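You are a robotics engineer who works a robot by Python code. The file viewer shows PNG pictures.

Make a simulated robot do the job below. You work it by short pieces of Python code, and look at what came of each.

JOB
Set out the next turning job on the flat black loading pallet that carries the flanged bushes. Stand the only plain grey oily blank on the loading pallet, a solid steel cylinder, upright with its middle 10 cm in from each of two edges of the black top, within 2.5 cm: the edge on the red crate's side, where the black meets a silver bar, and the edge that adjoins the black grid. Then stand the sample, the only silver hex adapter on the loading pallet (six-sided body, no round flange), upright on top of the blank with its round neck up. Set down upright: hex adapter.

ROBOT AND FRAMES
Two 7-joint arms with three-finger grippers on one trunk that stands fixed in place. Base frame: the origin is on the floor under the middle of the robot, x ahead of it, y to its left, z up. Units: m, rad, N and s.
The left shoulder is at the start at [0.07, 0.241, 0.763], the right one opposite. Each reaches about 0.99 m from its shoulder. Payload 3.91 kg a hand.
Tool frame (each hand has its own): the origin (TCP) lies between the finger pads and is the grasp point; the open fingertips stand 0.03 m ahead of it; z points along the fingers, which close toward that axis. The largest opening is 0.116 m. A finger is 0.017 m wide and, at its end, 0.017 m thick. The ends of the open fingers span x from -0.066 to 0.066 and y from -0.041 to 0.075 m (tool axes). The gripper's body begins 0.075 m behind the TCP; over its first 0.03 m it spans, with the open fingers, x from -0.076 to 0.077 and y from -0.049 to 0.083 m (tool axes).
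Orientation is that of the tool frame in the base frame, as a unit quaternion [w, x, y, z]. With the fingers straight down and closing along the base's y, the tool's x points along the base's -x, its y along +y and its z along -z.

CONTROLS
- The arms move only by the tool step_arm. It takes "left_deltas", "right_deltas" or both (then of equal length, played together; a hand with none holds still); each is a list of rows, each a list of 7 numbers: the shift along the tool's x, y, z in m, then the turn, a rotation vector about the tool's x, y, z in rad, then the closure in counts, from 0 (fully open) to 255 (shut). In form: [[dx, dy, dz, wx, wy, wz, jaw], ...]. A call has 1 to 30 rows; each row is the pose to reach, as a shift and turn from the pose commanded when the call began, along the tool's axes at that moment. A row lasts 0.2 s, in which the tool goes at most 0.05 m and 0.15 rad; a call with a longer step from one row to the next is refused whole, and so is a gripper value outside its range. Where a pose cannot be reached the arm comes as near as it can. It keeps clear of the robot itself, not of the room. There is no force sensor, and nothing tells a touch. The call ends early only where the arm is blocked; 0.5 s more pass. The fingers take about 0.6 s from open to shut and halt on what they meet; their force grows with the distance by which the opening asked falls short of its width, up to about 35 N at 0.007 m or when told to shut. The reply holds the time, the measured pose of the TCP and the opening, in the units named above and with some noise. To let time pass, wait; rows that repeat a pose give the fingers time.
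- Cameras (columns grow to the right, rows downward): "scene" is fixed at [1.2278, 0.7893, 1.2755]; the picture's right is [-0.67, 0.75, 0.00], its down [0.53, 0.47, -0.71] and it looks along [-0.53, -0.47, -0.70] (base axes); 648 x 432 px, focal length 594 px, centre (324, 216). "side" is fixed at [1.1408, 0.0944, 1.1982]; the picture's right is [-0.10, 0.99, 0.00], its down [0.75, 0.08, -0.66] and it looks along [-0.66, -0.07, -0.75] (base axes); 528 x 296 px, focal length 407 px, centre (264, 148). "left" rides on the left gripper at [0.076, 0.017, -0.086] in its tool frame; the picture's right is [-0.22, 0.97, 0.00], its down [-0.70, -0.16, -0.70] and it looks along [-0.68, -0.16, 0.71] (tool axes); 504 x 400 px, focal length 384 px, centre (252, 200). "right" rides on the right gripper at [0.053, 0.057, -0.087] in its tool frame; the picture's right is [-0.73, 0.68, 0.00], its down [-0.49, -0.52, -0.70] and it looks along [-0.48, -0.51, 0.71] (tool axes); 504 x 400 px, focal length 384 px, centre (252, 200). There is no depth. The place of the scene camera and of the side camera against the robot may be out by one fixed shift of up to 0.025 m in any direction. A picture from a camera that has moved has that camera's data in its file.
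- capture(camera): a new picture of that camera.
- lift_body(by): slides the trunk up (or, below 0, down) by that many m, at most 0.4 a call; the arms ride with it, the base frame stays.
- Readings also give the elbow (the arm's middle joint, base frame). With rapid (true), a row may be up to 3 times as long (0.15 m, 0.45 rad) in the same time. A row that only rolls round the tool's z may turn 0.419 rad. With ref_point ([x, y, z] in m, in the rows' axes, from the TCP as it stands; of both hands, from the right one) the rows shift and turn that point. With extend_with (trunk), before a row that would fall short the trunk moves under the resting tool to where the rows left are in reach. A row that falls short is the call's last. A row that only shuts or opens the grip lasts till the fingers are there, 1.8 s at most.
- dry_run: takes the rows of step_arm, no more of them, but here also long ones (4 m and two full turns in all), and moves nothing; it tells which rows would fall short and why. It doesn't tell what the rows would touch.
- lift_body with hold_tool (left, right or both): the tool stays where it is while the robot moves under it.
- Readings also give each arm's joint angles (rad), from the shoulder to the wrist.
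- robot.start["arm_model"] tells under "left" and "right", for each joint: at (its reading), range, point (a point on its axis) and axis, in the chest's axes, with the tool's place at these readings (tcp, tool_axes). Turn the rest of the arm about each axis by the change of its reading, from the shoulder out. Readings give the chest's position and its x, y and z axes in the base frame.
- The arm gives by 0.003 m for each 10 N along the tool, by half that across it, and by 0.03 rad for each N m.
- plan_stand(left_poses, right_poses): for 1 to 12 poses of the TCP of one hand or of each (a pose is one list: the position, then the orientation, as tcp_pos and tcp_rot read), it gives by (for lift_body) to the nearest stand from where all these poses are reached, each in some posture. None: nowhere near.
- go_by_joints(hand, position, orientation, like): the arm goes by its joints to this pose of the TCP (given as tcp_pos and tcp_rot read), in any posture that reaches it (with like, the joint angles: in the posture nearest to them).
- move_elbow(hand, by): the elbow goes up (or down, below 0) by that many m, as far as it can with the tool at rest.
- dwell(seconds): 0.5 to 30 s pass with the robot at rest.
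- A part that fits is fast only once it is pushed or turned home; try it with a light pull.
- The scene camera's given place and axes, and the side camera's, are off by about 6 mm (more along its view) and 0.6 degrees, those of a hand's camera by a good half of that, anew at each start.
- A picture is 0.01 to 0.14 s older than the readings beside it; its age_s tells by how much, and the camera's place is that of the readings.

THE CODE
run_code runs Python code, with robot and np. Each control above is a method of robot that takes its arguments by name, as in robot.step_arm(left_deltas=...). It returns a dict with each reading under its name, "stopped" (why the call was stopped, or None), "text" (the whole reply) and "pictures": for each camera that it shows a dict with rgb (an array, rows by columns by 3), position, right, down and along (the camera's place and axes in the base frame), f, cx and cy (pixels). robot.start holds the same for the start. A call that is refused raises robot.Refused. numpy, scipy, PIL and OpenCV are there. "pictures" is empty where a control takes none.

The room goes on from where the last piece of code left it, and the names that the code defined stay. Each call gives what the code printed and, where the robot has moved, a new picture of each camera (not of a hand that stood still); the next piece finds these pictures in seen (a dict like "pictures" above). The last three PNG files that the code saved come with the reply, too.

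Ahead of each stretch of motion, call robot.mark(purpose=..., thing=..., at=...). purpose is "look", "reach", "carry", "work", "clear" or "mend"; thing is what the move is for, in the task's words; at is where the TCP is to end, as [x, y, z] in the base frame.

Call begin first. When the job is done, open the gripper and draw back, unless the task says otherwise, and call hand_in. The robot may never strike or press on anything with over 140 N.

Request:
begin()

```text
The code runs in /workdir/runs/start0.
time_s: 0.0
left_tcp_pos: [0.5314, 0.4199, 0.6397]
left_tcp_rot: [-0.002, 0.001, 1.0, -0.001]
left_width: 0.1161
left_joint angles: [2.805, 0.244, -0.276, 1.873, 0.106, -1.03, 0.04]
left_elbow: [0.2205, 0.3403, 1.0914]
right_tcp_pos: [0.5969, -0.0793, 0.6364]
right_tcp_rot: [-0.001, 0.0, 1.0, -0.001]
right_width: 0.1161
right_joint angles: [2.627, -0.119, 0.284, 1.676, 0.248, -1.098, 0.632]
right_elbow: [0.2766, -0.1869, 1.0649]
trunk travel left (down, up): [-0.3, 0.54]
chest position: [0.0031, 0.0002, 0.762]
chest axes: [[1.0, 0.0, -0.0037], [0.0, 1.0, -0.0012], [0.0037, 0.0012, 1.0]]
at 0 s; pictures: scene, right, left, side
```

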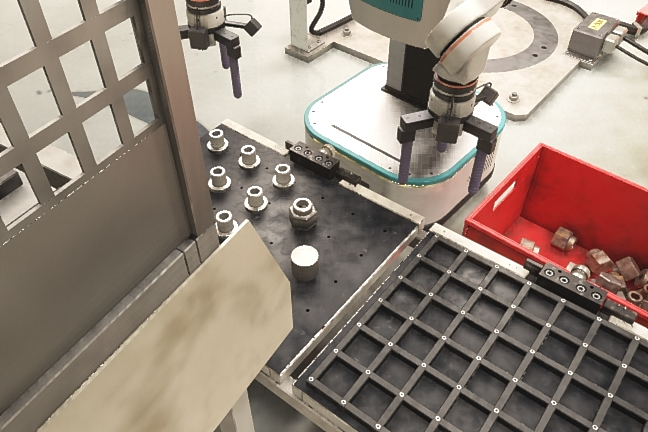

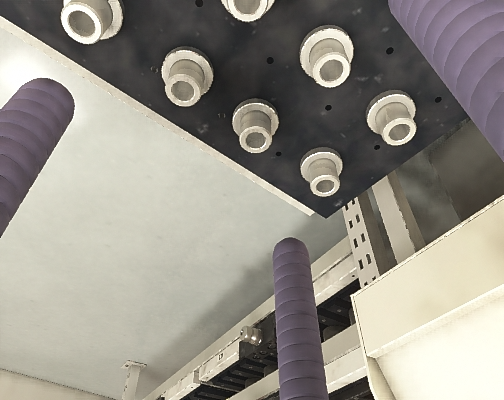

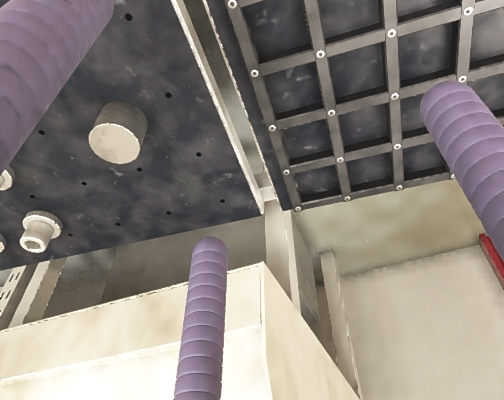

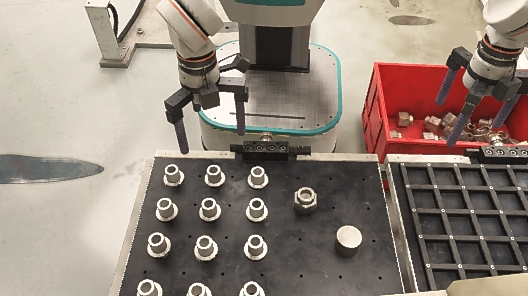

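```python
from PIL import Image
import json
S=robot.start
print(S.keys())
for k,v in S.items():
    if k not in('pictures',): print(k, v)
for c,p in S['pictures'].items():
    print(c,{k:(v if k!='rgb' else v.shape) for k,v in p.items()})
def up(rgb,box,s,name):
    im=Image.fromarray(np.asarray(rgb).astype(np.uint8)).crop(box)
    im=im.resize((im.width*s,im.height*s),Image.LANCZOS); im.save(name)
P=S['pictures']
up(P['scene']['rgb'],(180,100,460,400),4,'a.png')
up(P['side']['rgb'],(240,130,440,296),6,'b.png')
up(P['left']['rgb'],(0,0,504,400),2,'c.png')
```

```text
dict_keys(['stopped', 'text', 'time_s', 'left_tcp_pos', 'left_tcp_rot', 'left_width', 'left_joint angles', 'left_elbow', 'right_tcp_pos', 'right_tcp_rot', 'right_width', 'right_joint angles', 'right_elbow', 'trunk travel left (down, up)', 'chest position', 'chest axes', 'pictures', 'arm_model'])
stopped None
text time_s: 0.0
left_tcp_pos: [0.5314, 0.4199, 0.6397]
left_tcp_rot: [-0.002, 0.001, 1.0, -0.001]
left_width: 0.1161
left_joint angles: [2.805, 0.244, -0.276, 1.873, 0.106, -1.03, 0.04]
left_elbow: [0.2205, 0.3403, 1.0914]
right_tcp_pos: [0.5969, -0.0793, 0.6364]
right_tcp_rot: [-0.001, 0.0, 1.0, -0.001]
right_width: 0.1161
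right_joint angles: [2.627, -0.119, 0.284, 1.676, 0.248, -1.098, 0.632]
right_elbow: [0.2766, -0.1869, 1.0649]
trunk travel left (down, up): [-0.3, 0.54]
chest position: [0.0031, 0.0002, 0.762]
chest axes: [[1.0, 0.0, -0.0037], [0.0, 1.0, -0.0012], [0.0037, 0.0012, 1.0]]
time_s 0.0
left_tcp_pos [0.5314, 0.4199, 0.6397]
left_tcp_rot [-0.002, 0.001, 1.0, -0.001]
left_width 0.1161
left_joint angles [2.805, 0.244, -0.276, 1.873, 0.106, -1.03, 0.04]
left_elbow [0.2205, 0.3403, 1.0914]
right_tcp_pos [0.5969, -0.0793, 0.6364]
right_tcp_rot [-0.001, 0.0, 1.0, -0.001]
right_width 0.1161
right_joint angles [2.627, -0.119, 0.284, 1.676, 0.248, -1.098, 0.632]
right_elbow [0.2766, -0.1869, 1.0649]
trunk travel left (down, up) [-0.3, 0.54]
chest position [0.0031, 0.0002, 0.762]
chest axes [[1.0, 0.0, -0.0037], [0.0, 1.0, -0.0012], [0.0037, 0.0012, 1.0]]
arm_model {'left': {'at': [2.80544, 0.24487, -0.27559, 1.87256, 0.10647, -1.02887, 0.03997], 'range': [[-1.15192, 2.96706], [-0.40143, 2.56563], [-2.56563, 2.56563], [0.03491, 2.51327], [-2.86234, 2.86234], [-2.86234, 2.86234], [-3.00197, 3.00197]], 'point': [[0.0672, 0.1642, 0.0008], [0.0672, 0.2401, 0.0009], [0.1023, 0.2669, 0.1028], [0.2132, 0.338, 0.3282], [0.3257, 0.3706, 0.2742], [0.5255, 0.4186, 0.1068], [0.5259, 0.4186, 0.0518]], 'axis': [[0.0, -1.0, -0.0012], [-0.9453, -0.0004, 0.3263], [-0.3166, -0.2413, -0.9174], [-0.3334, 0.9337, -0.1306], [-0.7538, -0.1808, 0.6317], [-0.0378, -0.8659, 0.4988], [-0.0065, -0.0014, 1.0]], 'slides': [False, False, False, False, False, False, False], 'tcp': [0.527, 0.4189, -0.1182], 'tool_axes': [[-1.0, -0.0001, -0.0065], [-0.0001, 1.0, 0.0014], [0.0065, 0.0014, -1.0]]}, 'right': {'at': [2.62759, -0.11886, 0.28484, 1.67639, 0.24749, -1.09834, 0.63146], 'range': [[-1.15192, 2.96706], [-0.40143,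 2.56563], [-2.56563, 2.56563], [0.03491, 2.51327], [-2.86234, 2.86234], [-2.86234, 2.86234], [-3.00197, 3.00197]], 'point': [[0.0672, -0.166, 0.0004], [0.0672, -0.2419, 0.0003], [0.121, -0.2288, 0.0966], [0.2734, -0.1893, 0.3049], [0.3874, -0.1514, 0.2581], [0.5903, -0.0809, 0.1027], [0.5907, -0.0809, 0.0477]], 'axis': [[0.0, -1.0, -0.0012], [0.8726, 0.0006, -0.4884], [0.485, 0.1175, 0.8666], [-0.3008, 0.9529, 0.0391], [0.7655, 0.2657, -0.586], [0.5147, -0.6981, -0.4977], [0.0065, 0.0012, -1.0]], 'slides': [False, False, False, False, False, False, False], 'tcp': [0.5918, -0.0806, -0.1223], 'tool_axes': [[-1.0, -0.0004, -0.0065], [-0.0004, 1.0, 0.0012], [0.0065, 0.0012, -1.0]]}}
scene {'position': array([1.2278, 0.7893, 1.2755]), 'right': array([-0.6659,  0.746 ,  0.    ]), 'down': array([ 0.5253,  0.4689, -0.7101]), 'along': array([-0.5297, -0.4728, -0.7041]), 'f': 593.5, 'cx': 324.0, 'cy': 216.0, 'age_s': 0.039, 'rgb': (432, 648, 3)}
right {'position': array([ 0.5448, -0.0218,  0.7235]), 'right': array([ 0.7316,  0.6817, -0.0019]), 'down': array([ 0.4878, -0.5217,  0.6999]), 'along': array([ 0.4762, -0.513 , -0.7142]), 'f': 384.0, 'cx': 252.0, 'cy': 200.0, 'age_s': 0.018, 'rgb': (400, 504, 3)}
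left {'position': array([0.4553, 0.4391, 0.7264]), 'right': array([ 0.2237,  0.9746, -0.0016]), 'down': array([ 0.6969, -0.1587,  0.6994]), 'along': array([ 0.6815, -0.1575, -0.7147]), 'f': 384.0, 'cx': 252.0, 'cy': 200.0, 'age_s': 0.02, 'rgb': (400, 504, 3)}
side {'position': array([1.1408, 0.0944, 1.1982]), 'right': array([-0.1004,  0.9949,  0.    ]), 'down': array([ 0.7487,  0.0756, -0.6586]), 'along': array([-0.6552, -0.0661, -0.7525]), 'f': 406.6, 'cx': 264.0, 'cy': 148.0, 'age_s': 0.032, 'rgb': (296, 528, 3)}
at 0 s; pictures: a.png, b.png, c.png
```

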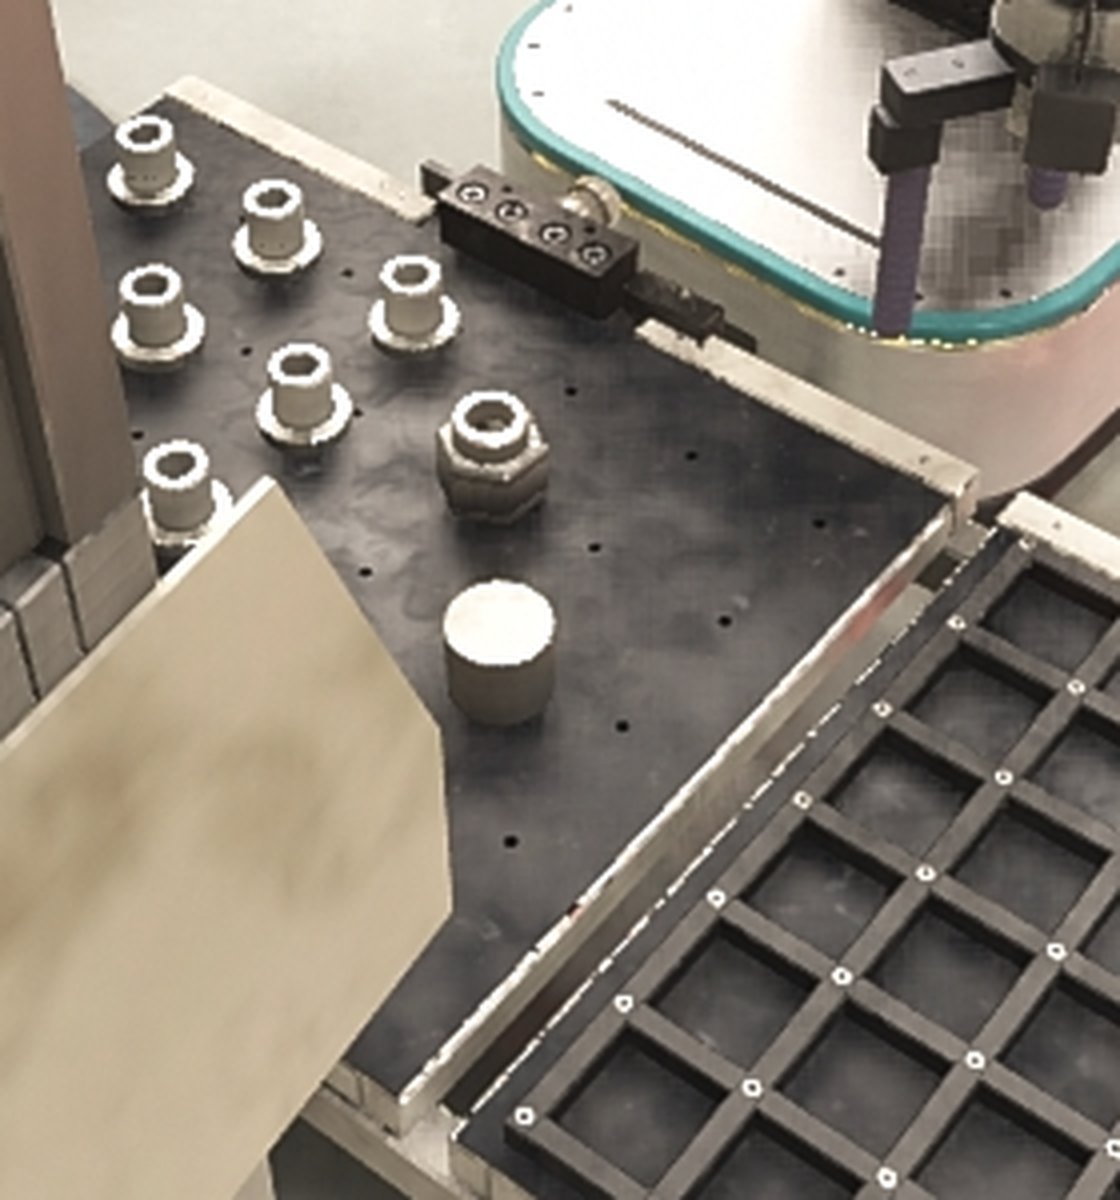

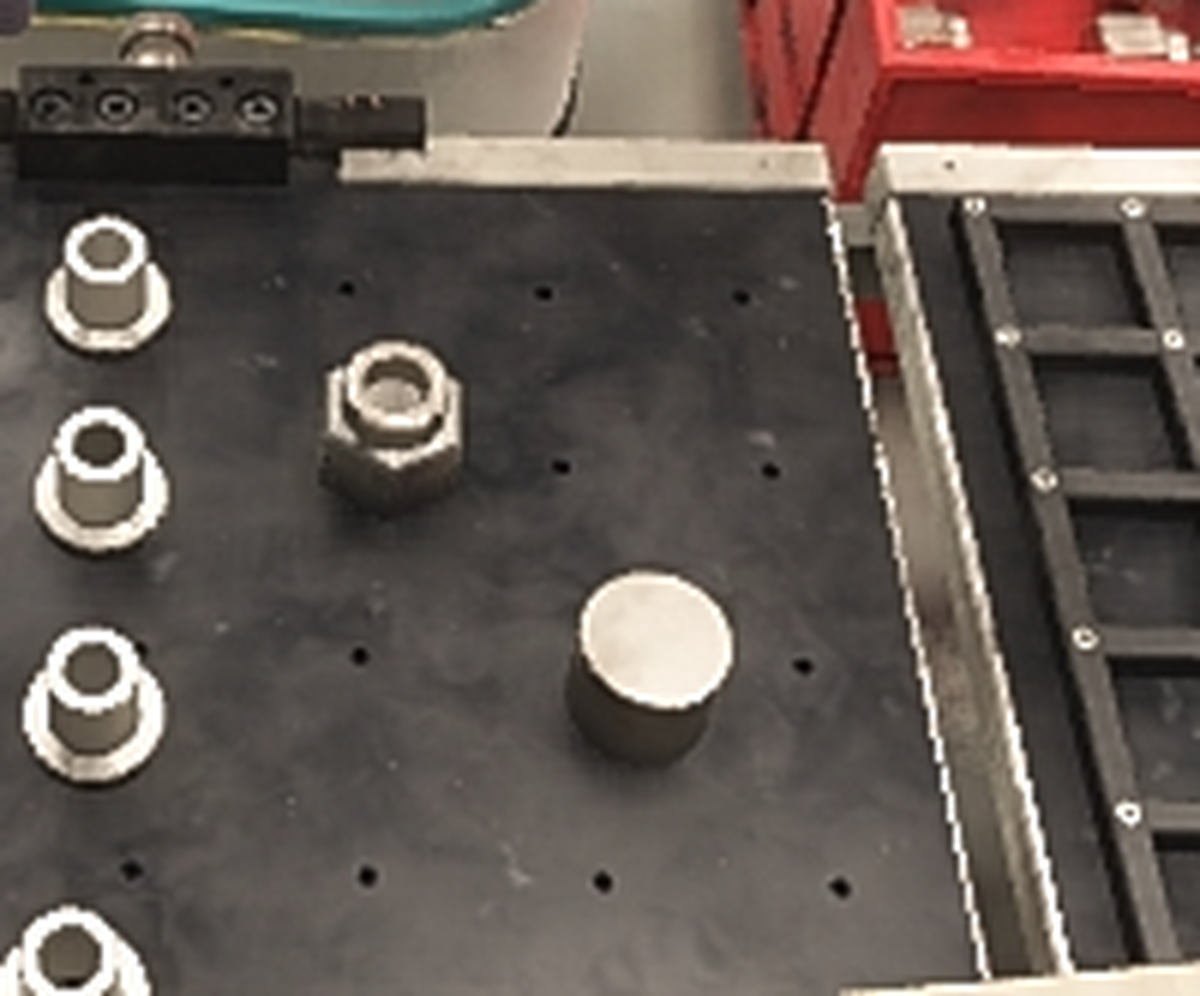

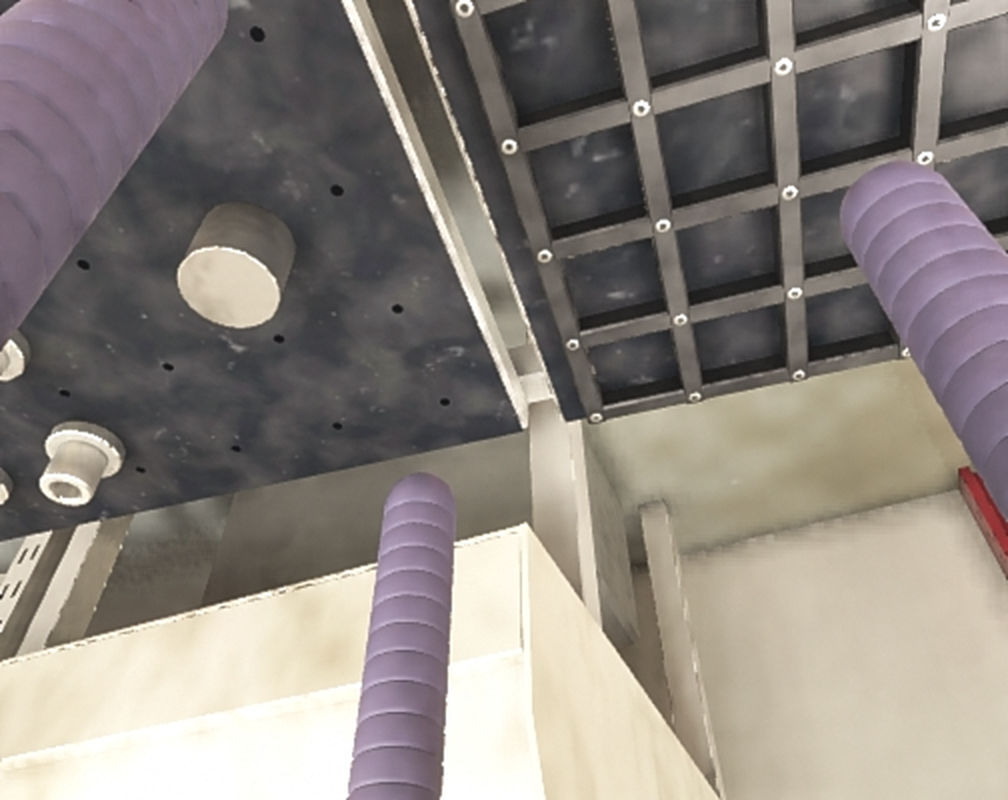

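```python
up(P['side']['rgb'],(100,40,340,296),5,'a.png')
up(P['side']['rgb'],(360,20,528,296),5,'b.png')
up(P['right']['rgb'],(0,0,504,400),2,'c.png')
```

```text
at 0 s; pictures: a.png, b.png, c.png
```

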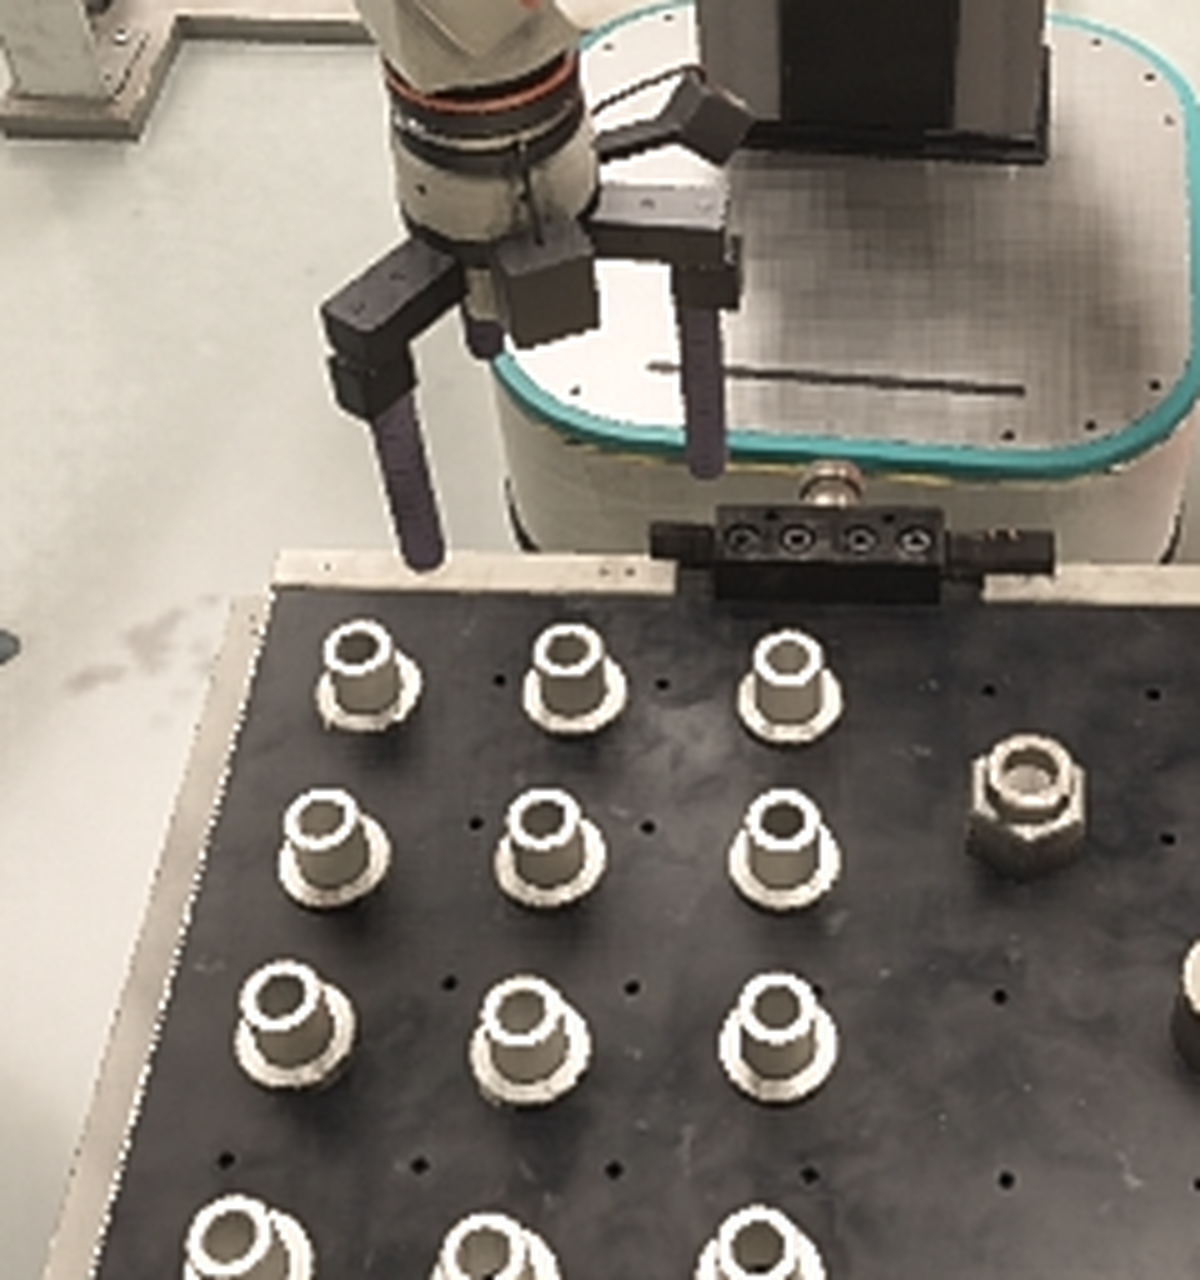

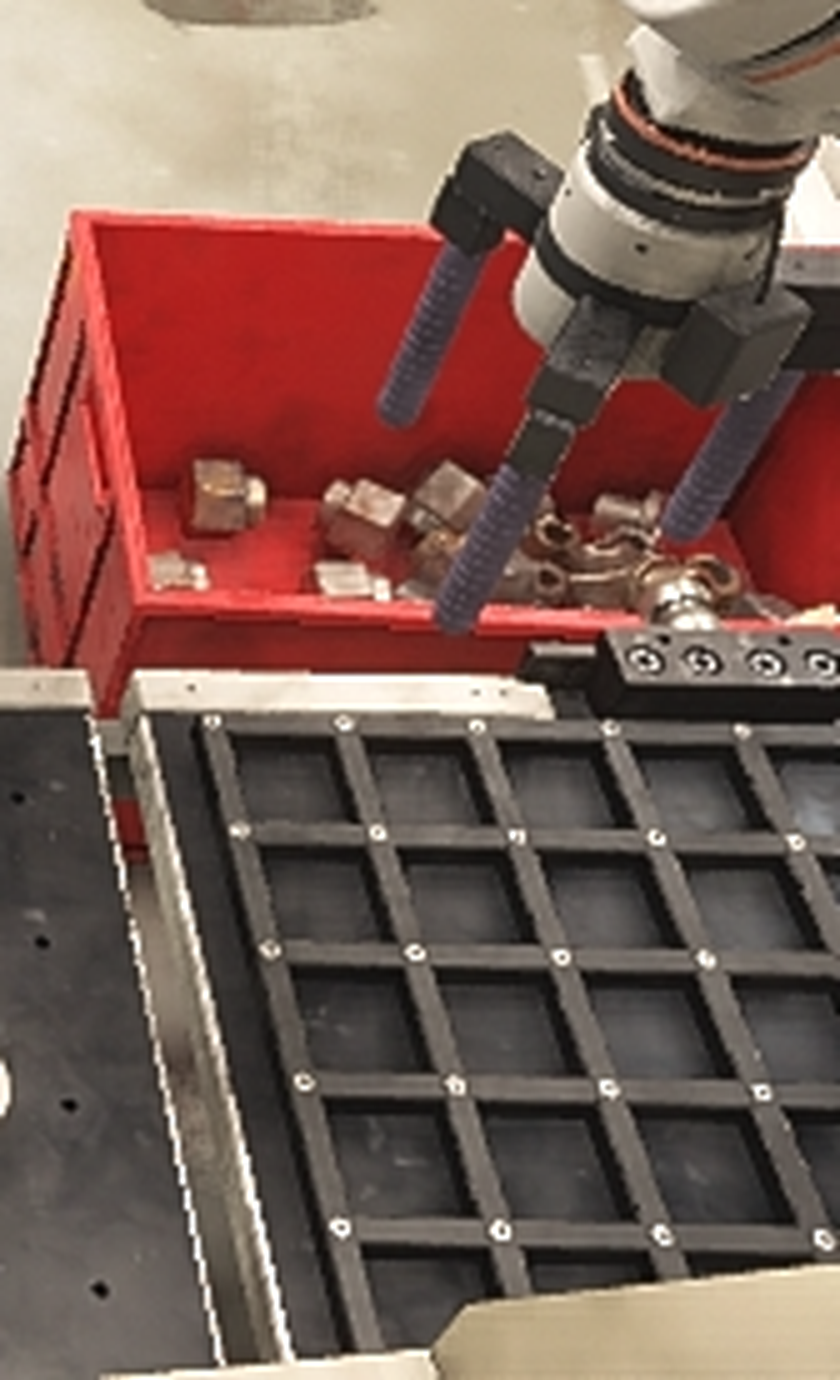

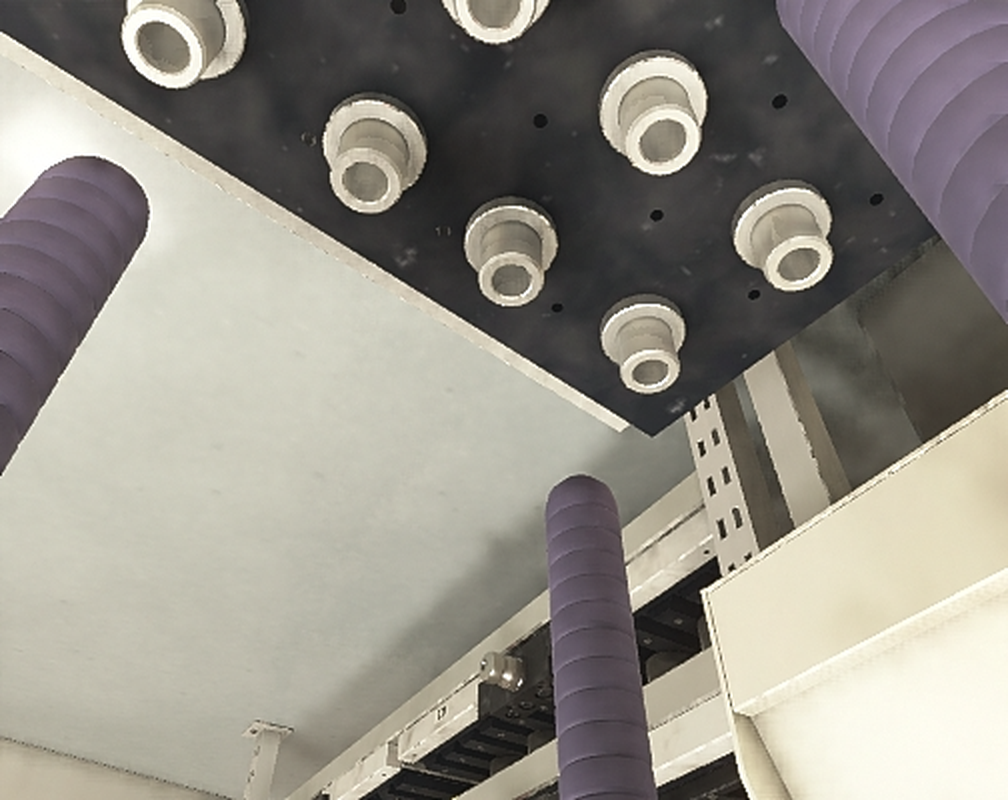

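```python
from scipy.optimize import least_squares
from scipy.spatial.transform import Rotation as Rot
import cv2
def cam(p): 
    R=np.array([p['right'],p['down'],p['along']]); U,_,Vt=np.linalg.svd(R); R=U@Vt
    return dict(pos=np.array(p['position'],float),R=R,f=p['f'],cx=p['cx'],cy=p['cy'])
def proj(c,X):
    X=np.atleast_2d(X); q=(X-c['pos'])@c['R'].T
    return np.stack([c['cx']+c['f']*q[:,0]/q[:,2],c['cy']+c['f']*q[:,1]/q[:,2]],1)
def ray(c,uv):
    d=np.array([(uv[0]-c['cx'])/c['f'],(uv[1]-c['cy'])/c['f'],1])@c['R']; return d/np.linalg.norm(d)
def onz(c,uv,z):
    d=ray(c,uv); return c['pos']+d*(z-c['pos'][2])/d[2]
def tri(obs):
    A=np.zeros((3,3));b=np.zeros(3)
    for c,uv in obs:
        d=ray(c,uv);M=np.eye(3)-np.outer(d,d);A+=M;b+=M@c['pos']
    return np.linalg.solve(A,b)
C0={k:cam(v) for k,v in P.items()}
sb=lambda u,v:(240+u/6,130+v/6); sa=lambda u,v:(100+u/5,40+v/5); sc=lambda u,v:(360+u/5,20+v/5)
sn=lambda u,v:(180+u/4,100+v/4); h2=lambda u,v:(u/2,v/2)
holes={'side':{(1,0):sb(741,297),(1,1):sb(544,293),(1,2):sb(347,288),(2,0):sb(770,470),(2,1):sb(561,466),(3,0):sb(803,665),(3,2):sb(360,655),(4,0):sb(840,886),(4,1):sb(603,881),(4,2):sb(367,875),(4,3):sb(131,869),
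 (1,4):sa(662,684),(1,5):sa(499,680),(2,4):sa(648,827),(2,5):sa(476,823),(3,4):sa(632,988),(3,5):sa(449,983),(4,4):sa(614,1169),(4,5):sa(420,1164),(4,6):sa(226,1159)},
'scene':{(1,0):sn(819,523),(1,1):sn(691,455),(1,2):sn(571,391),(1,4):sn(347,272),(2,0):sn(724,621),(2,1):sn(594,547),(2,4):sn(246,351),(3,0):sn(622,726),(3,2):sn(365,571),(4,0):sn(511,841)},
'left':{(2,0):h2(257,34),(3,0):h2(336,190),(4,0):h2(397,308),(5,0):h2(444,402),(4,1):h2(279,338),(4,2):h2(168,366),(3,2):h2(83,265),(5,1):h2(337,426),(5,2):h2(236,448),(5,3):h2(141,469),(4,3):h2(65,393)},
'right':{}}
for k in holes['left']:
    o=[(C0[c],holes[c][k]) for c in holes if k in holes[c]]
    if len(o)>1: print(k,len(o),tri(o).round(4))
for k in holes['scene']:
    print(k,tri([(C0[c],holes[c][k]) for c in ('scene','side')]).round(4))
```

```text
(2, 0) 3 [0.5597 0.2954 0.3373]
(3, 0) 3 [0.6479 0.3014 0.3357]
(4, 0) 3 [0.7366 0.3076 0.3338]
(4, 1) 2 [0.7443 0.2219 0.3308]
(4, 2) 2 [0.7505 0.1357 0.3303]
(3, 2) 3 [0.6605 0.13   0.3356]
(4, 3) 2 [0.7574 0.0492 0.3301]
(1, 0) [0.4725 0.2908 0.339 ]
(1, 1) [0.4785 0.2048 0.3388]
(1, 2) [0.4833 0.1185 0.3375]
(1, 4) [ 0.4953 -0.0546  0.3368]
(2, 0) [0.5622 0.2973 0.3395]
(2, 1) [0.5681 0.2112 0.3392]
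(2, 4) [ 0.5849 -0.048   0.3365]
(3, 0) [0.6517 0.3038 0.3403]
(3, 2) [0.6637 0.1318 0.3398]
(4, 0) [0.7411 0.3104 0.3406]
at 0 s; pictures: none, as the robot has not moved
```

```python
def Hh(r,c,g):
    x0,y0,z0,th,dx,dy=g[:6]
    ex=np.array([np.cos(th),np.sin(th),0]);ey=np.array([-np.sin(th),np.cos(th),0])
    return np.array([x0,y0,z0])+ex*dx*(r-1)-ey*dy*c
g0=[0.471,0.289,0.335,0.07,0.089,0.086]
for r in range(1,6):
    for c in range(3,7):
        print((r,c),(proj(C0['right'],Hh(r,c,g0))[0]*2).round(0),end='; ')
    print()
def tool(pos,q): 
    return np.array(pos,float),Rot.from_quat([q[1],q[2],q[3],q[0]]).as_matrix()
tips=[np.array([0.0665*np.cos(a),0.0665*np.sin(a),0.03-0.0085]) for a in np.radians([90,210,330])]
from PIL import ImageDraw
def overlay(rgb,c,pts,box,s,name,lines=()):
    im=Image.fromarray(np.asarray(rgb).astype(np.uint8)).crop(box); im=im.resize((im.width*s,im.height*s),Image.LANCZOS)
    d=ImageDraw.Draw(im)
    for X in pts:
        u,v=(proj(c,X)[0]-box[:2])*s; d.ellipse([u-2,v-2,u+2,v+2],fill=(0,255,0))
    for L in lines:
        uv=(proj(c,np.array(L))-box[:2])*s; d.line([tuple(x) for x in uv],fill=(255,0,0),width=1)
    im.save(name)
TL=tool(S['left_tcp_pos'],S['left_tcp_rot']);TR=tool(S['right_tcp_pos'],S['right_tcp_rot'])
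tp=[T[0]+T[1]@t for T in (TL,TR) for t in tips]
overlay(P['side']['rgb'],C0['side'],tp,(140,40,528,180),4,'a.png')
overlay(P['scene']['rgb'],C0['scene'],tp,(170,0,520,220),4,'b.png')
overlay(P['left']['rgb'],C0['left'],tp[:3],(0,0,504,400),2,'c.png')
```

```text
(1, 3) [ 491. -724.]; (1, 4) [ 340. -393.]; (1, 5) [ 233. -161.]; (1, 6) [154.  12.]; 
(2, 3) [ 696. -439.]; (2, 4) [ 532. -194.]; (2, 5) [412. -13.]; (2, 6) [320. 126.]; 
(3, 3) [ 847. -228.]; (3, 4) [682. -39.]; (3, 5) [556. 106.]; (3, 6) [456. 220.]; 
(4, 3) [964. -66.]; (4, 4) [801.  85.]; (4, 5) [673. 203.]; (4, 6) [571. 298.]; 
(5, 3) [1056.   63.]; (5, 4) [898. 186.]; (5, 5) [772. 284.]; (5, 6) [668. 365.];
at 0 s; pictures: a.png, b.png, c.png
```

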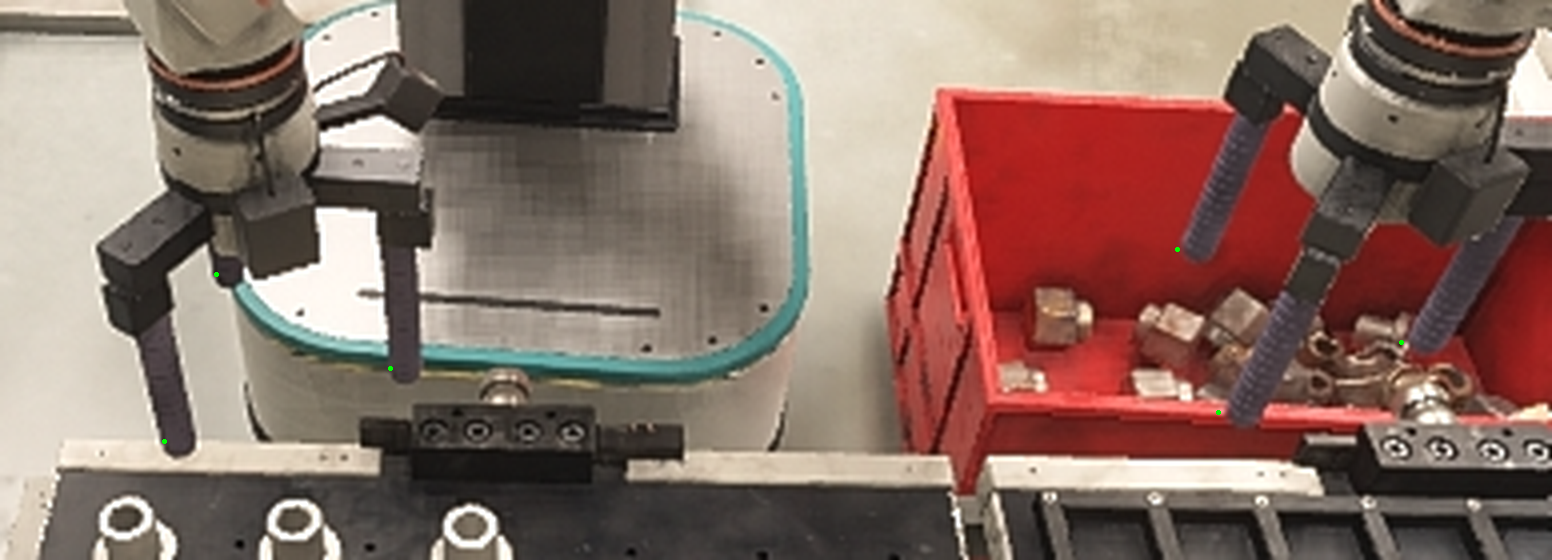

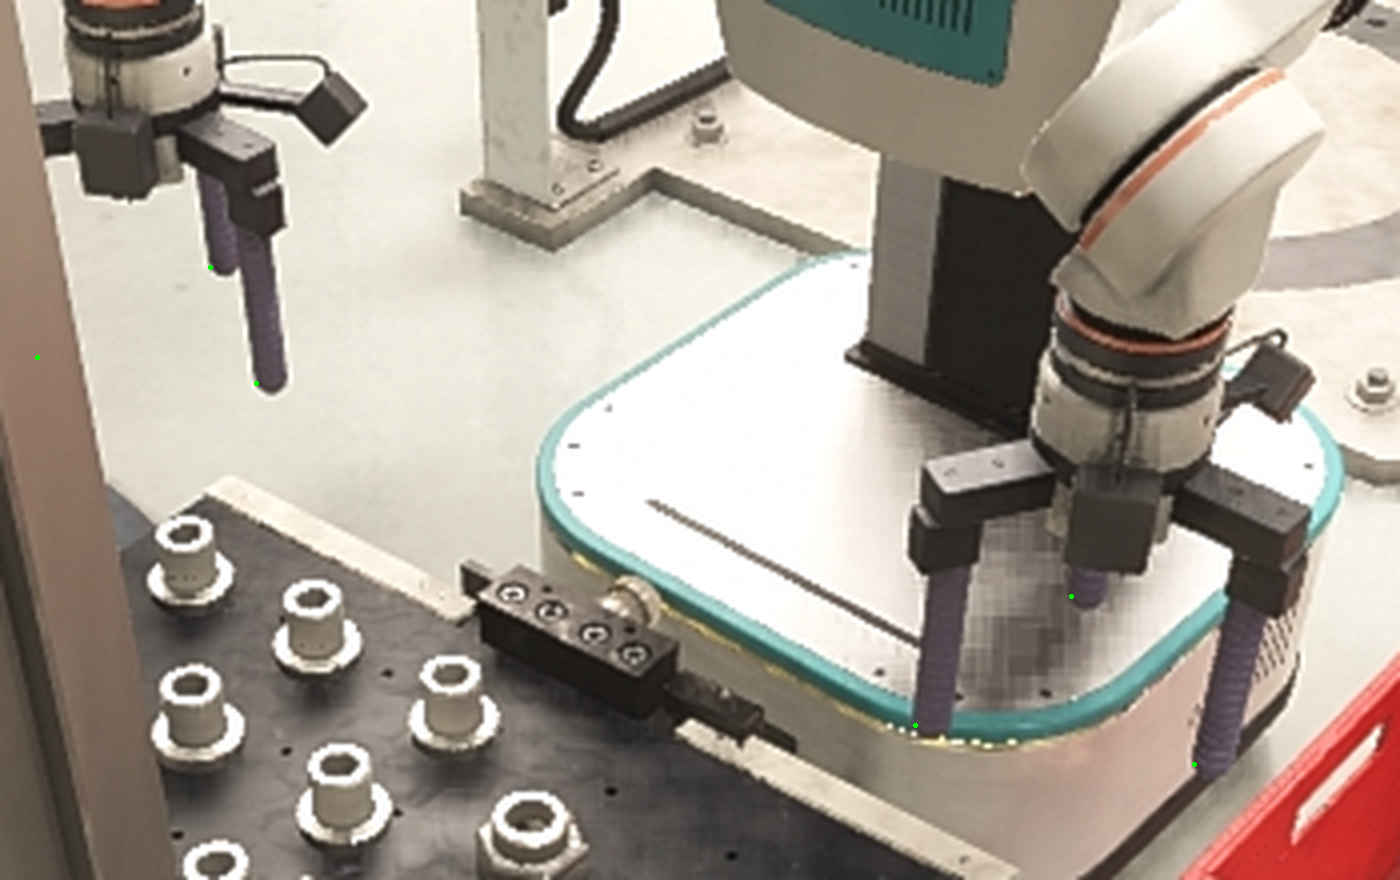

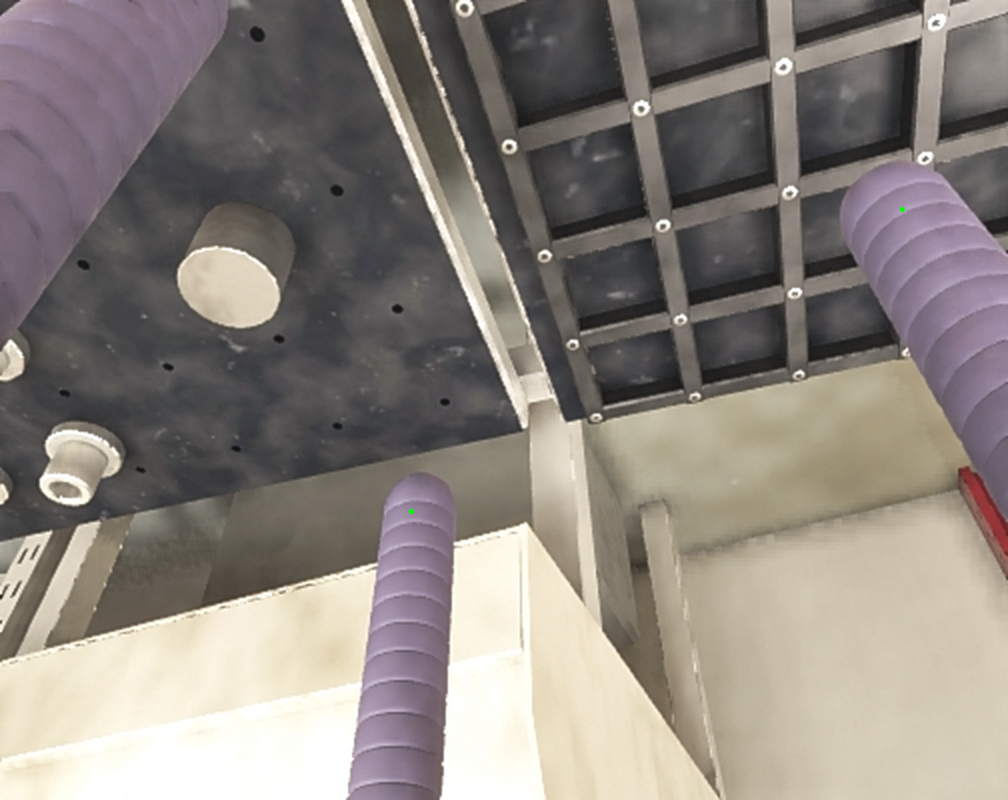

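```python
holes['right']={(2,5):h2(399,6),(3,5):h2(540,120),(4,5):h2(656,215),(5,5):h2(754,295),(4,6):h2(557,308),(4,4):h2(780,101),(5,4):h2(877,199)}
scr={'side':{(0,0):sb(975,206),(0,1):sb(1133,208),(1,0):sb(1008,337),(1,1):sb(1173,339),(2,0):sb(1045,479),(3,0):sb(1085,637),(4,0):sb(1128,812),(2,1):sc(415,952),(3,1):sc(456,1085),(4,1):sc(500,1230),(3,2):sc(609,1088),(4,2):sc(663,1234),(4,3):sc(824,1239),(3,3):sc(762,1091),(2,2):sc(561,956)},
'scene':{(1,0):sn(957,622),(2,0):sn(882,708),(3,0):sn(802,799),(4,0):sn(716,898),(5,0):sn(624,1002),(6,0):sn(524,1115),(1,1):sn(1076,686),(2,1):sn(1003,777),(3,1):sn(925,873),(4,1):sn(841,976),(5,1):sn(752,1087),(3,2):sn(1056,950),(4,2):sn(975,1059),(5,2):sn(887,1177)},
'left':{(2,0):h2(464,7),(3,0):h2(509,146),(4,0):h2(545,256),(5,0):h2(573,344),(6,0):h2(596,417),(3,1):h2(641,108),(4,1):h2(663,225),(5,1):h2(681,319),(6,1):h2(695,397),(3,2):h2(783,66),(4,2):h2(790,192),(5,2):h2(794,293),(6,2):h2(799,375),(3,3):h2(936,21),(4,3):h2(925,158)},'right':{}}
s4=lambda u,v:(140+u/4,40+v/4); n4=lambda u,v:(170+u/4,v/4)
tipobs=[('side',0,s4(1425,339)),('side',1,s4(1243,411)),('side',2,s4(1196,248)),('side',3,s4(404,369)),('side',4,s4(179,441)),('side',5,s4(228,273)),
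('scene',0,n4(1212,760)),('scene',1,n4(934,722)),('scene',2,n4(1087,592)),('scene',3,n4(270,377)),('scene',5,n4(225,261)),
('left',0,h2(897,215)),('left',1,h2(420,508)),('right',4,h2(581,510)),('right',5,h2(93,212))]
names=['scene','side','left','right']
def adj(c,p):
    d=dict(c); d['pos']=c['pos']+p[:3]; d['R']=c['R']@Rot.from_rotvec(p[3:6]).as_matrix().T; return d
def unpack(x):
    Cs={n:adj(C0[n],x[6*i:6*i+6]+(np.r_[x[24:27],0,0,0] if i<2 else 0)) for i,n in enumerate(names)}
    return Cs,x[27:33],x[33:39]
def res(x):
    Cs,g,g2=unpack(x);r=[]
    for n in names:
        for k,uv in holes[n].items(): r+=list((proj(Cs[n],Hh(*k,g))[0]-uv)/0.35)
        for k,uv in scr[n].items(): r+=list((proj(Cs[n],Hh(k[0]+1,-k[1],g2))[0]-uv)/0.35)
    for n,i,uv in tipobs: r+=list((proj(Cs[n],tp[i])[0]-uv)/(0.7 if n in('side','scene') else 3))
    for i in range(4):
        r+=list(x[6*i:6*i+3]/(0.005 if i<2 else 0.0025)); r+=list(x[6*i+3:6*i+6]/(0.008 if i<2 else 0.005))
    r+=list(x[24:27]/0.012)
    return np.array(r)
x0=np.r_[np.zeros(27),g0,[0.42,0.39,0.345,0.07,0.07,0.07]]
sol=least_squares(res,x0,x_scale=0.01);x=sol.x
C,g,g2=unpack(x)
print(np.sqrt(np.mean(sol.fun**2)),np.abs(sol.fun).max());print(x[:24].reshape(4,6).round(4),x[24:27].round(4),g.round(4),g2.round(4))
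cov=np.linalg.inv(sol.jac.T@sol.jac);print(np.sqrt(np.diag(cov))[27:33].round(4))
z0=g[2]
up(P['side']['rgb'],(280,175,380,265),12,'a.png')
up(P['scene']['rgb'],(275,185,335,290),11,'b.png')
up(P['left']['rgb'],(75,90,160,175),12,'c.png')
```

```text
0.42279101153892534 1.4118044956409188
[[ 0.0017  0.0009  0.0027  0.0009 -0.0031  0.0023]
 [-0.0019 -0.0018 -0.0034 -0.0034  0.0022 -0.0017]
 [-0.0035 -0.0001  0.0031  0.0013 -0.0056 -0.0031]
 [-0.0013  0.0013  0.0011  0.0027  0.0001  0.0043]] [-0.0012 -0.0054 -0.0041] [0.4698 0.2819 0.3302 0.0708 0.0898 0.0866] [0.4224 0.3838 0.3487 0.0711 0.0715 0.0698]
[0.0007 0.0005 0.001  0.0016 0.0002 0.0002]
at 0 s; pictures: a.png, b.png, c.png
```

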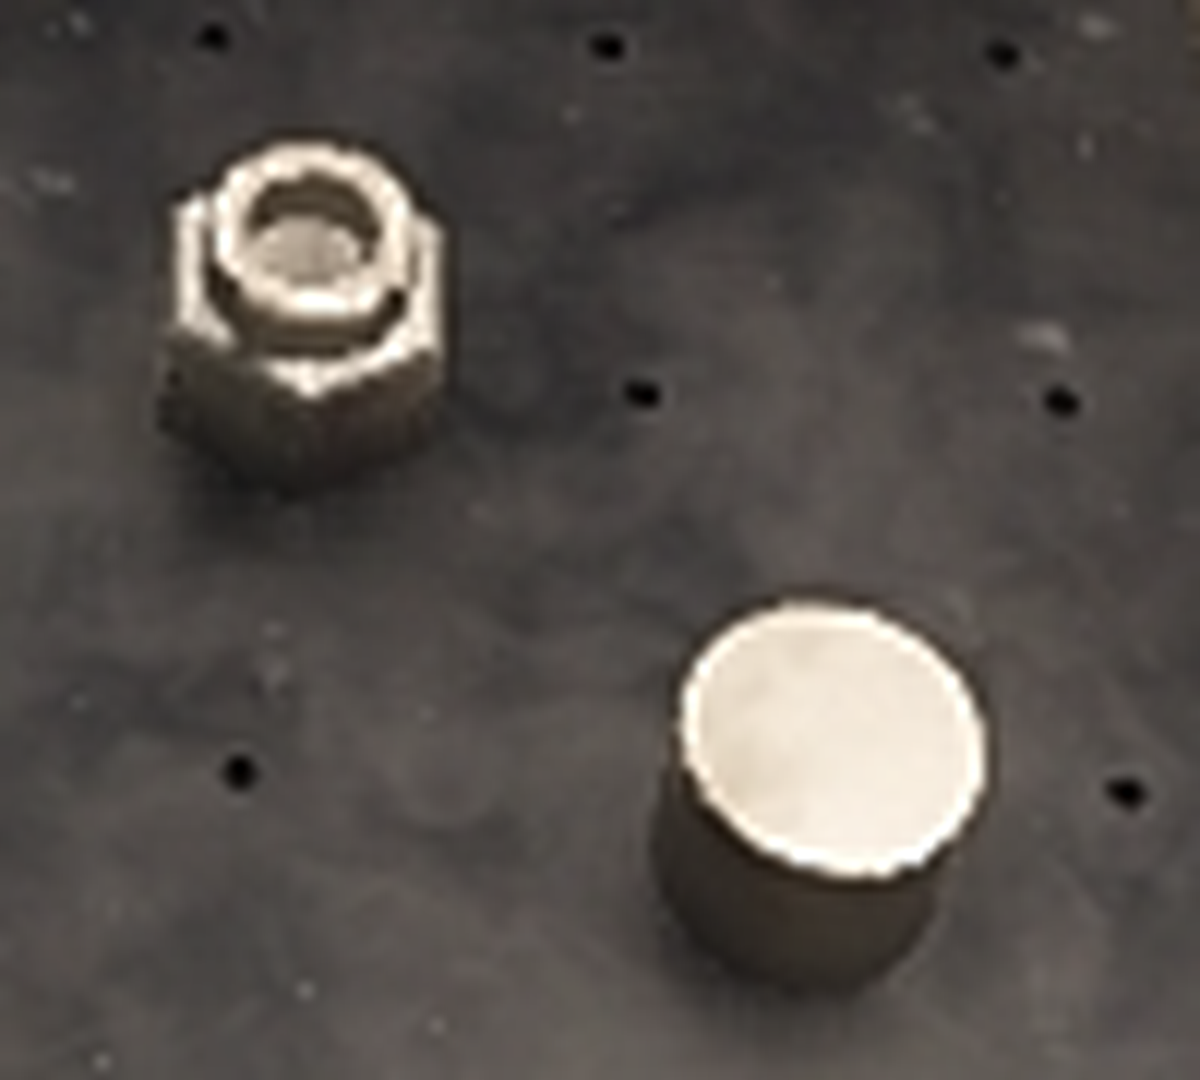

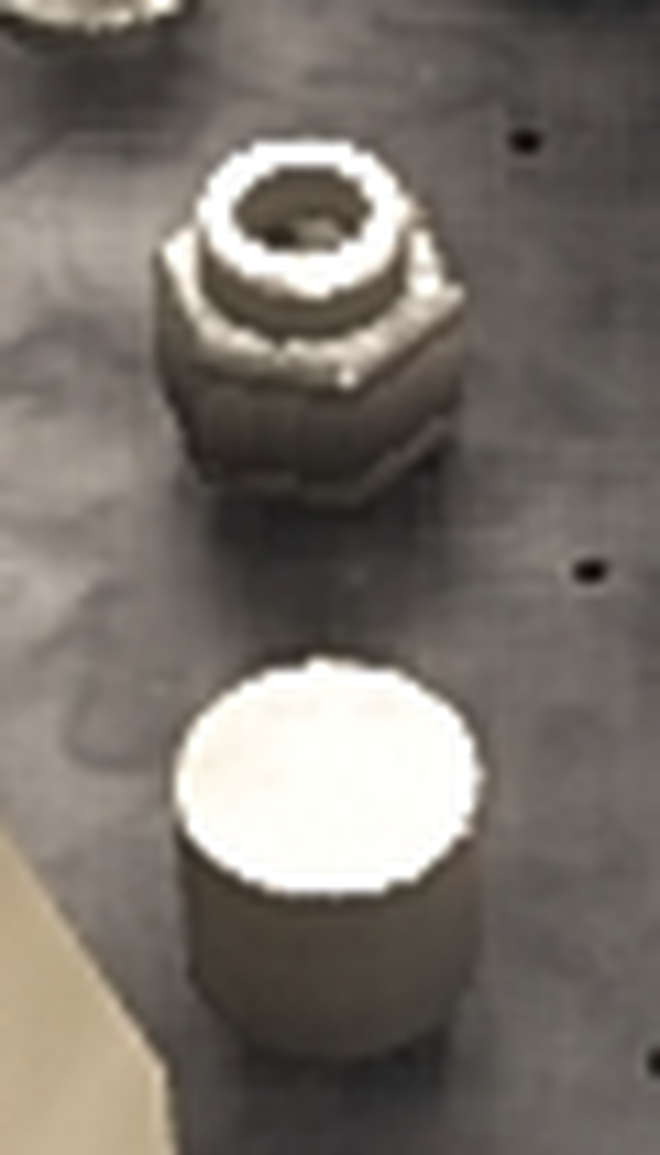

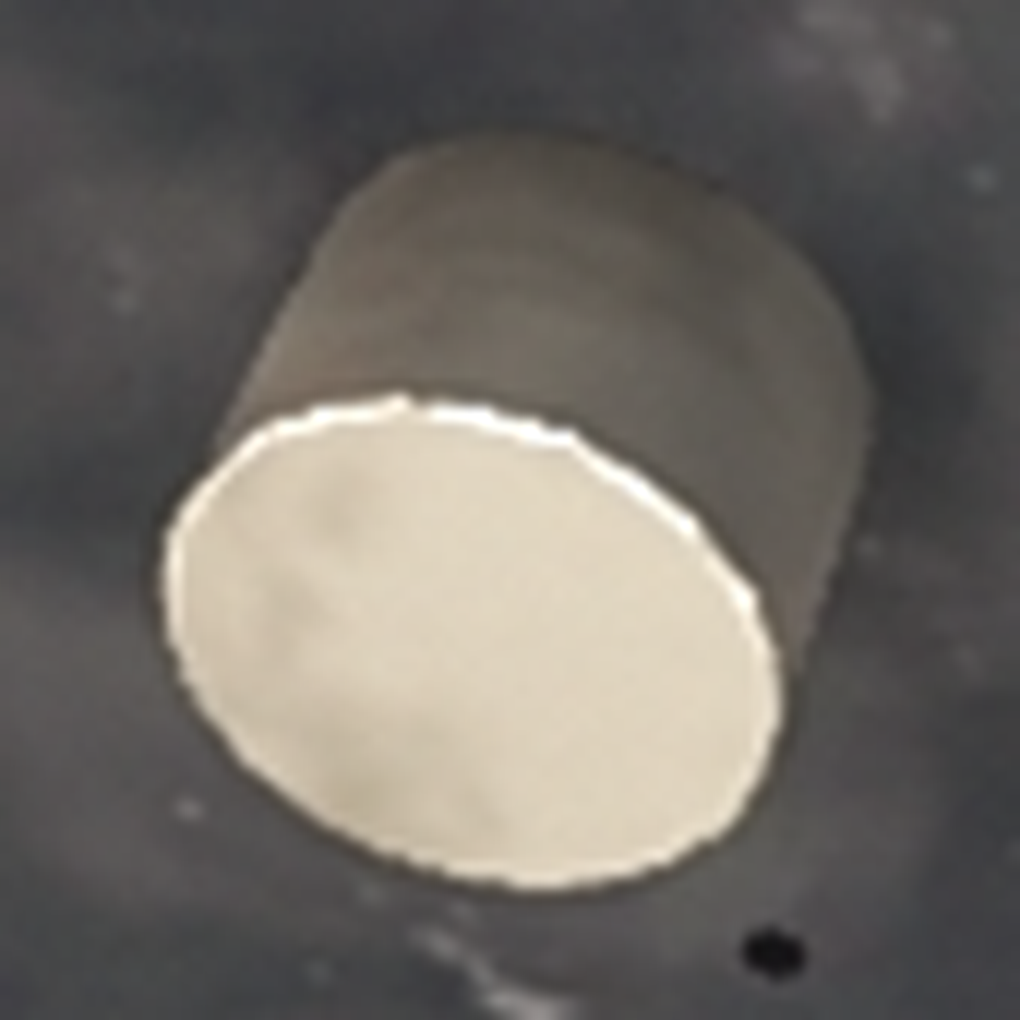

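```python
A=lambda u,v:(280+u/12,175+v/12);B=lambda u,v:(275+u/11,185+v/11);L_=lambda u,v:(75+u/12,90+v/12)
bt=tri([(C['side'],A(833,740)),(C['scene'],B(328,777)),(C['left'],L_(473,643))]);print('blank top',bt,bt[2]-z0)
for n,pts in (('side',[A(680,720),A(987,760),A(820,602),A(865,878)]),('scene',[B(174,780),B(483,775),B(328,660),B(328,895)]),('left',[L_(164,580),L_(782,705),L_(400,398),L_(540,888)])):
    print([round(np.linalg.norm(onz(C[n],p,bt[2])-bt),4) for p in pts])
ht=tri([(C['side'],A(313,229)),(C['scene'],B(302,215))]);print('hex top',ht,ht[2]-z0)
print([round(np.linalg.norm(onz(C['side'],p,ht[2])-ht),4) for p in (A(213,229),A(413,229))])
v1=tri([(C['side'],A(308,392)),(C['scene'],B(195,352))]);v2=tri([(C['side'],A(440,345)),(C['scene'],B(350,392))]);v3=tri([(C['side'],A(443,232)),(C['scene'],B(465,298))]);v4=tri([(C['side'],A(172,325)),(C['scene'],B(160,255))])
for v in (v4,v1,v2,v3):
    d=v-ht;print(v.round(4),np.hypot(d[0],d[1]).round(4),np.degrees(np.arctan2(d[1],d[0])).round(1))
# edges
ex=np.array([np.cos(g[3]),np.sin(g[3]),0]);ey=np.array([-np.sin(g[3]),np.cos(g[3]),0]);O=np.array([g[0],g[1],z0])
loc=lambda X:np.array([(X-O)@ex,(X-O)@ey]).round(4)
print('bar edge',[loc(onz(C['side'],p,z0)) for p in (sb(345,182),sb(600,186),sb(825,190),sa(275,588),sa(670,595))],[loc(onz(C['scene'],p,z0)) for p in (sn(640,337),sn(800,418),sn(945,497),sn(170,97),sn(415,222))])
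print('grid edge',[loc(onz(C['side'],p,z0)) for p in (sb(826,200),sb(905,590),sb(985,975))],[loc(onz(C['scene'],p,z0)) for p in (sn(945,503),sn(700,778),sn(402,1097))],[loc(onz(C['left'],p,z0)) for p in (h2(342,0),h2(432,215),h2(522,425))])
print(loc(bt),loc(ht))
up(P['scene']['rgb'],(350,190,450,270),11,'a.png')
up(P['side']['rgb'],(330,140,420,200),12,'b.png')
```

```text
blank top [0.66924113 0.22980178 0.37683816] 0.04660752657076461
[np.float64(0.028), np.float64(0.0286), np.float64(0.0287), np.float64(0.0289)]
[np.float64(0.0279), np.float64(0.0285), np.float64(0.0292), np.float64(0.0277)]
[np.float64(0.0281), np.float64(0.0282), np.float64(0.0271), np.float64(0.0295)]
hex top [0.56933863 0.12971721 0.38420813] 0.053977498185097006
[np.float64(0.0199), np.float64(0.0201)]
[0.583  0.1031 0.3661] 0.0299 -62.8
[0.6004 0.1306 0.3709] 0.0311 1.6
[0.5838 0.1568 0.3656] 0.0307 61.9
[0.5532 0.1572 0.3661] 0.0319 120.4
bar edge [array([-0.0614, -0.1723]), array([-0.062, -0.056]), array([-0.0622,  0.0462]), array([-0.0611, -0.5657]), array([-0.0617, -0.3469])] [array([-0.0624, -0.1691]), array([-0.0629, -0.0548]), array([-0.0595,  0.0443]), array([-0.0625, -0.5601]), array([-0.0626, -0.3453])]
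grid edge [array([-0.0563,  0.0457]), array([0.1447, 0.0459]), array([0.3009, 0.0467])] [array([-0.0555,  0.0467]), array([0.1822, 0.0507]), array([0.4073, 0.0496])] [array([0.088 , 0.0473]), array([0.2111, 0.0466]), array([0.3998, 0.047 ])]
[ 0.1952 -0.0661] [ 0.0885 -0.1589]
at 0 s; pictures: a.png, b.png
```

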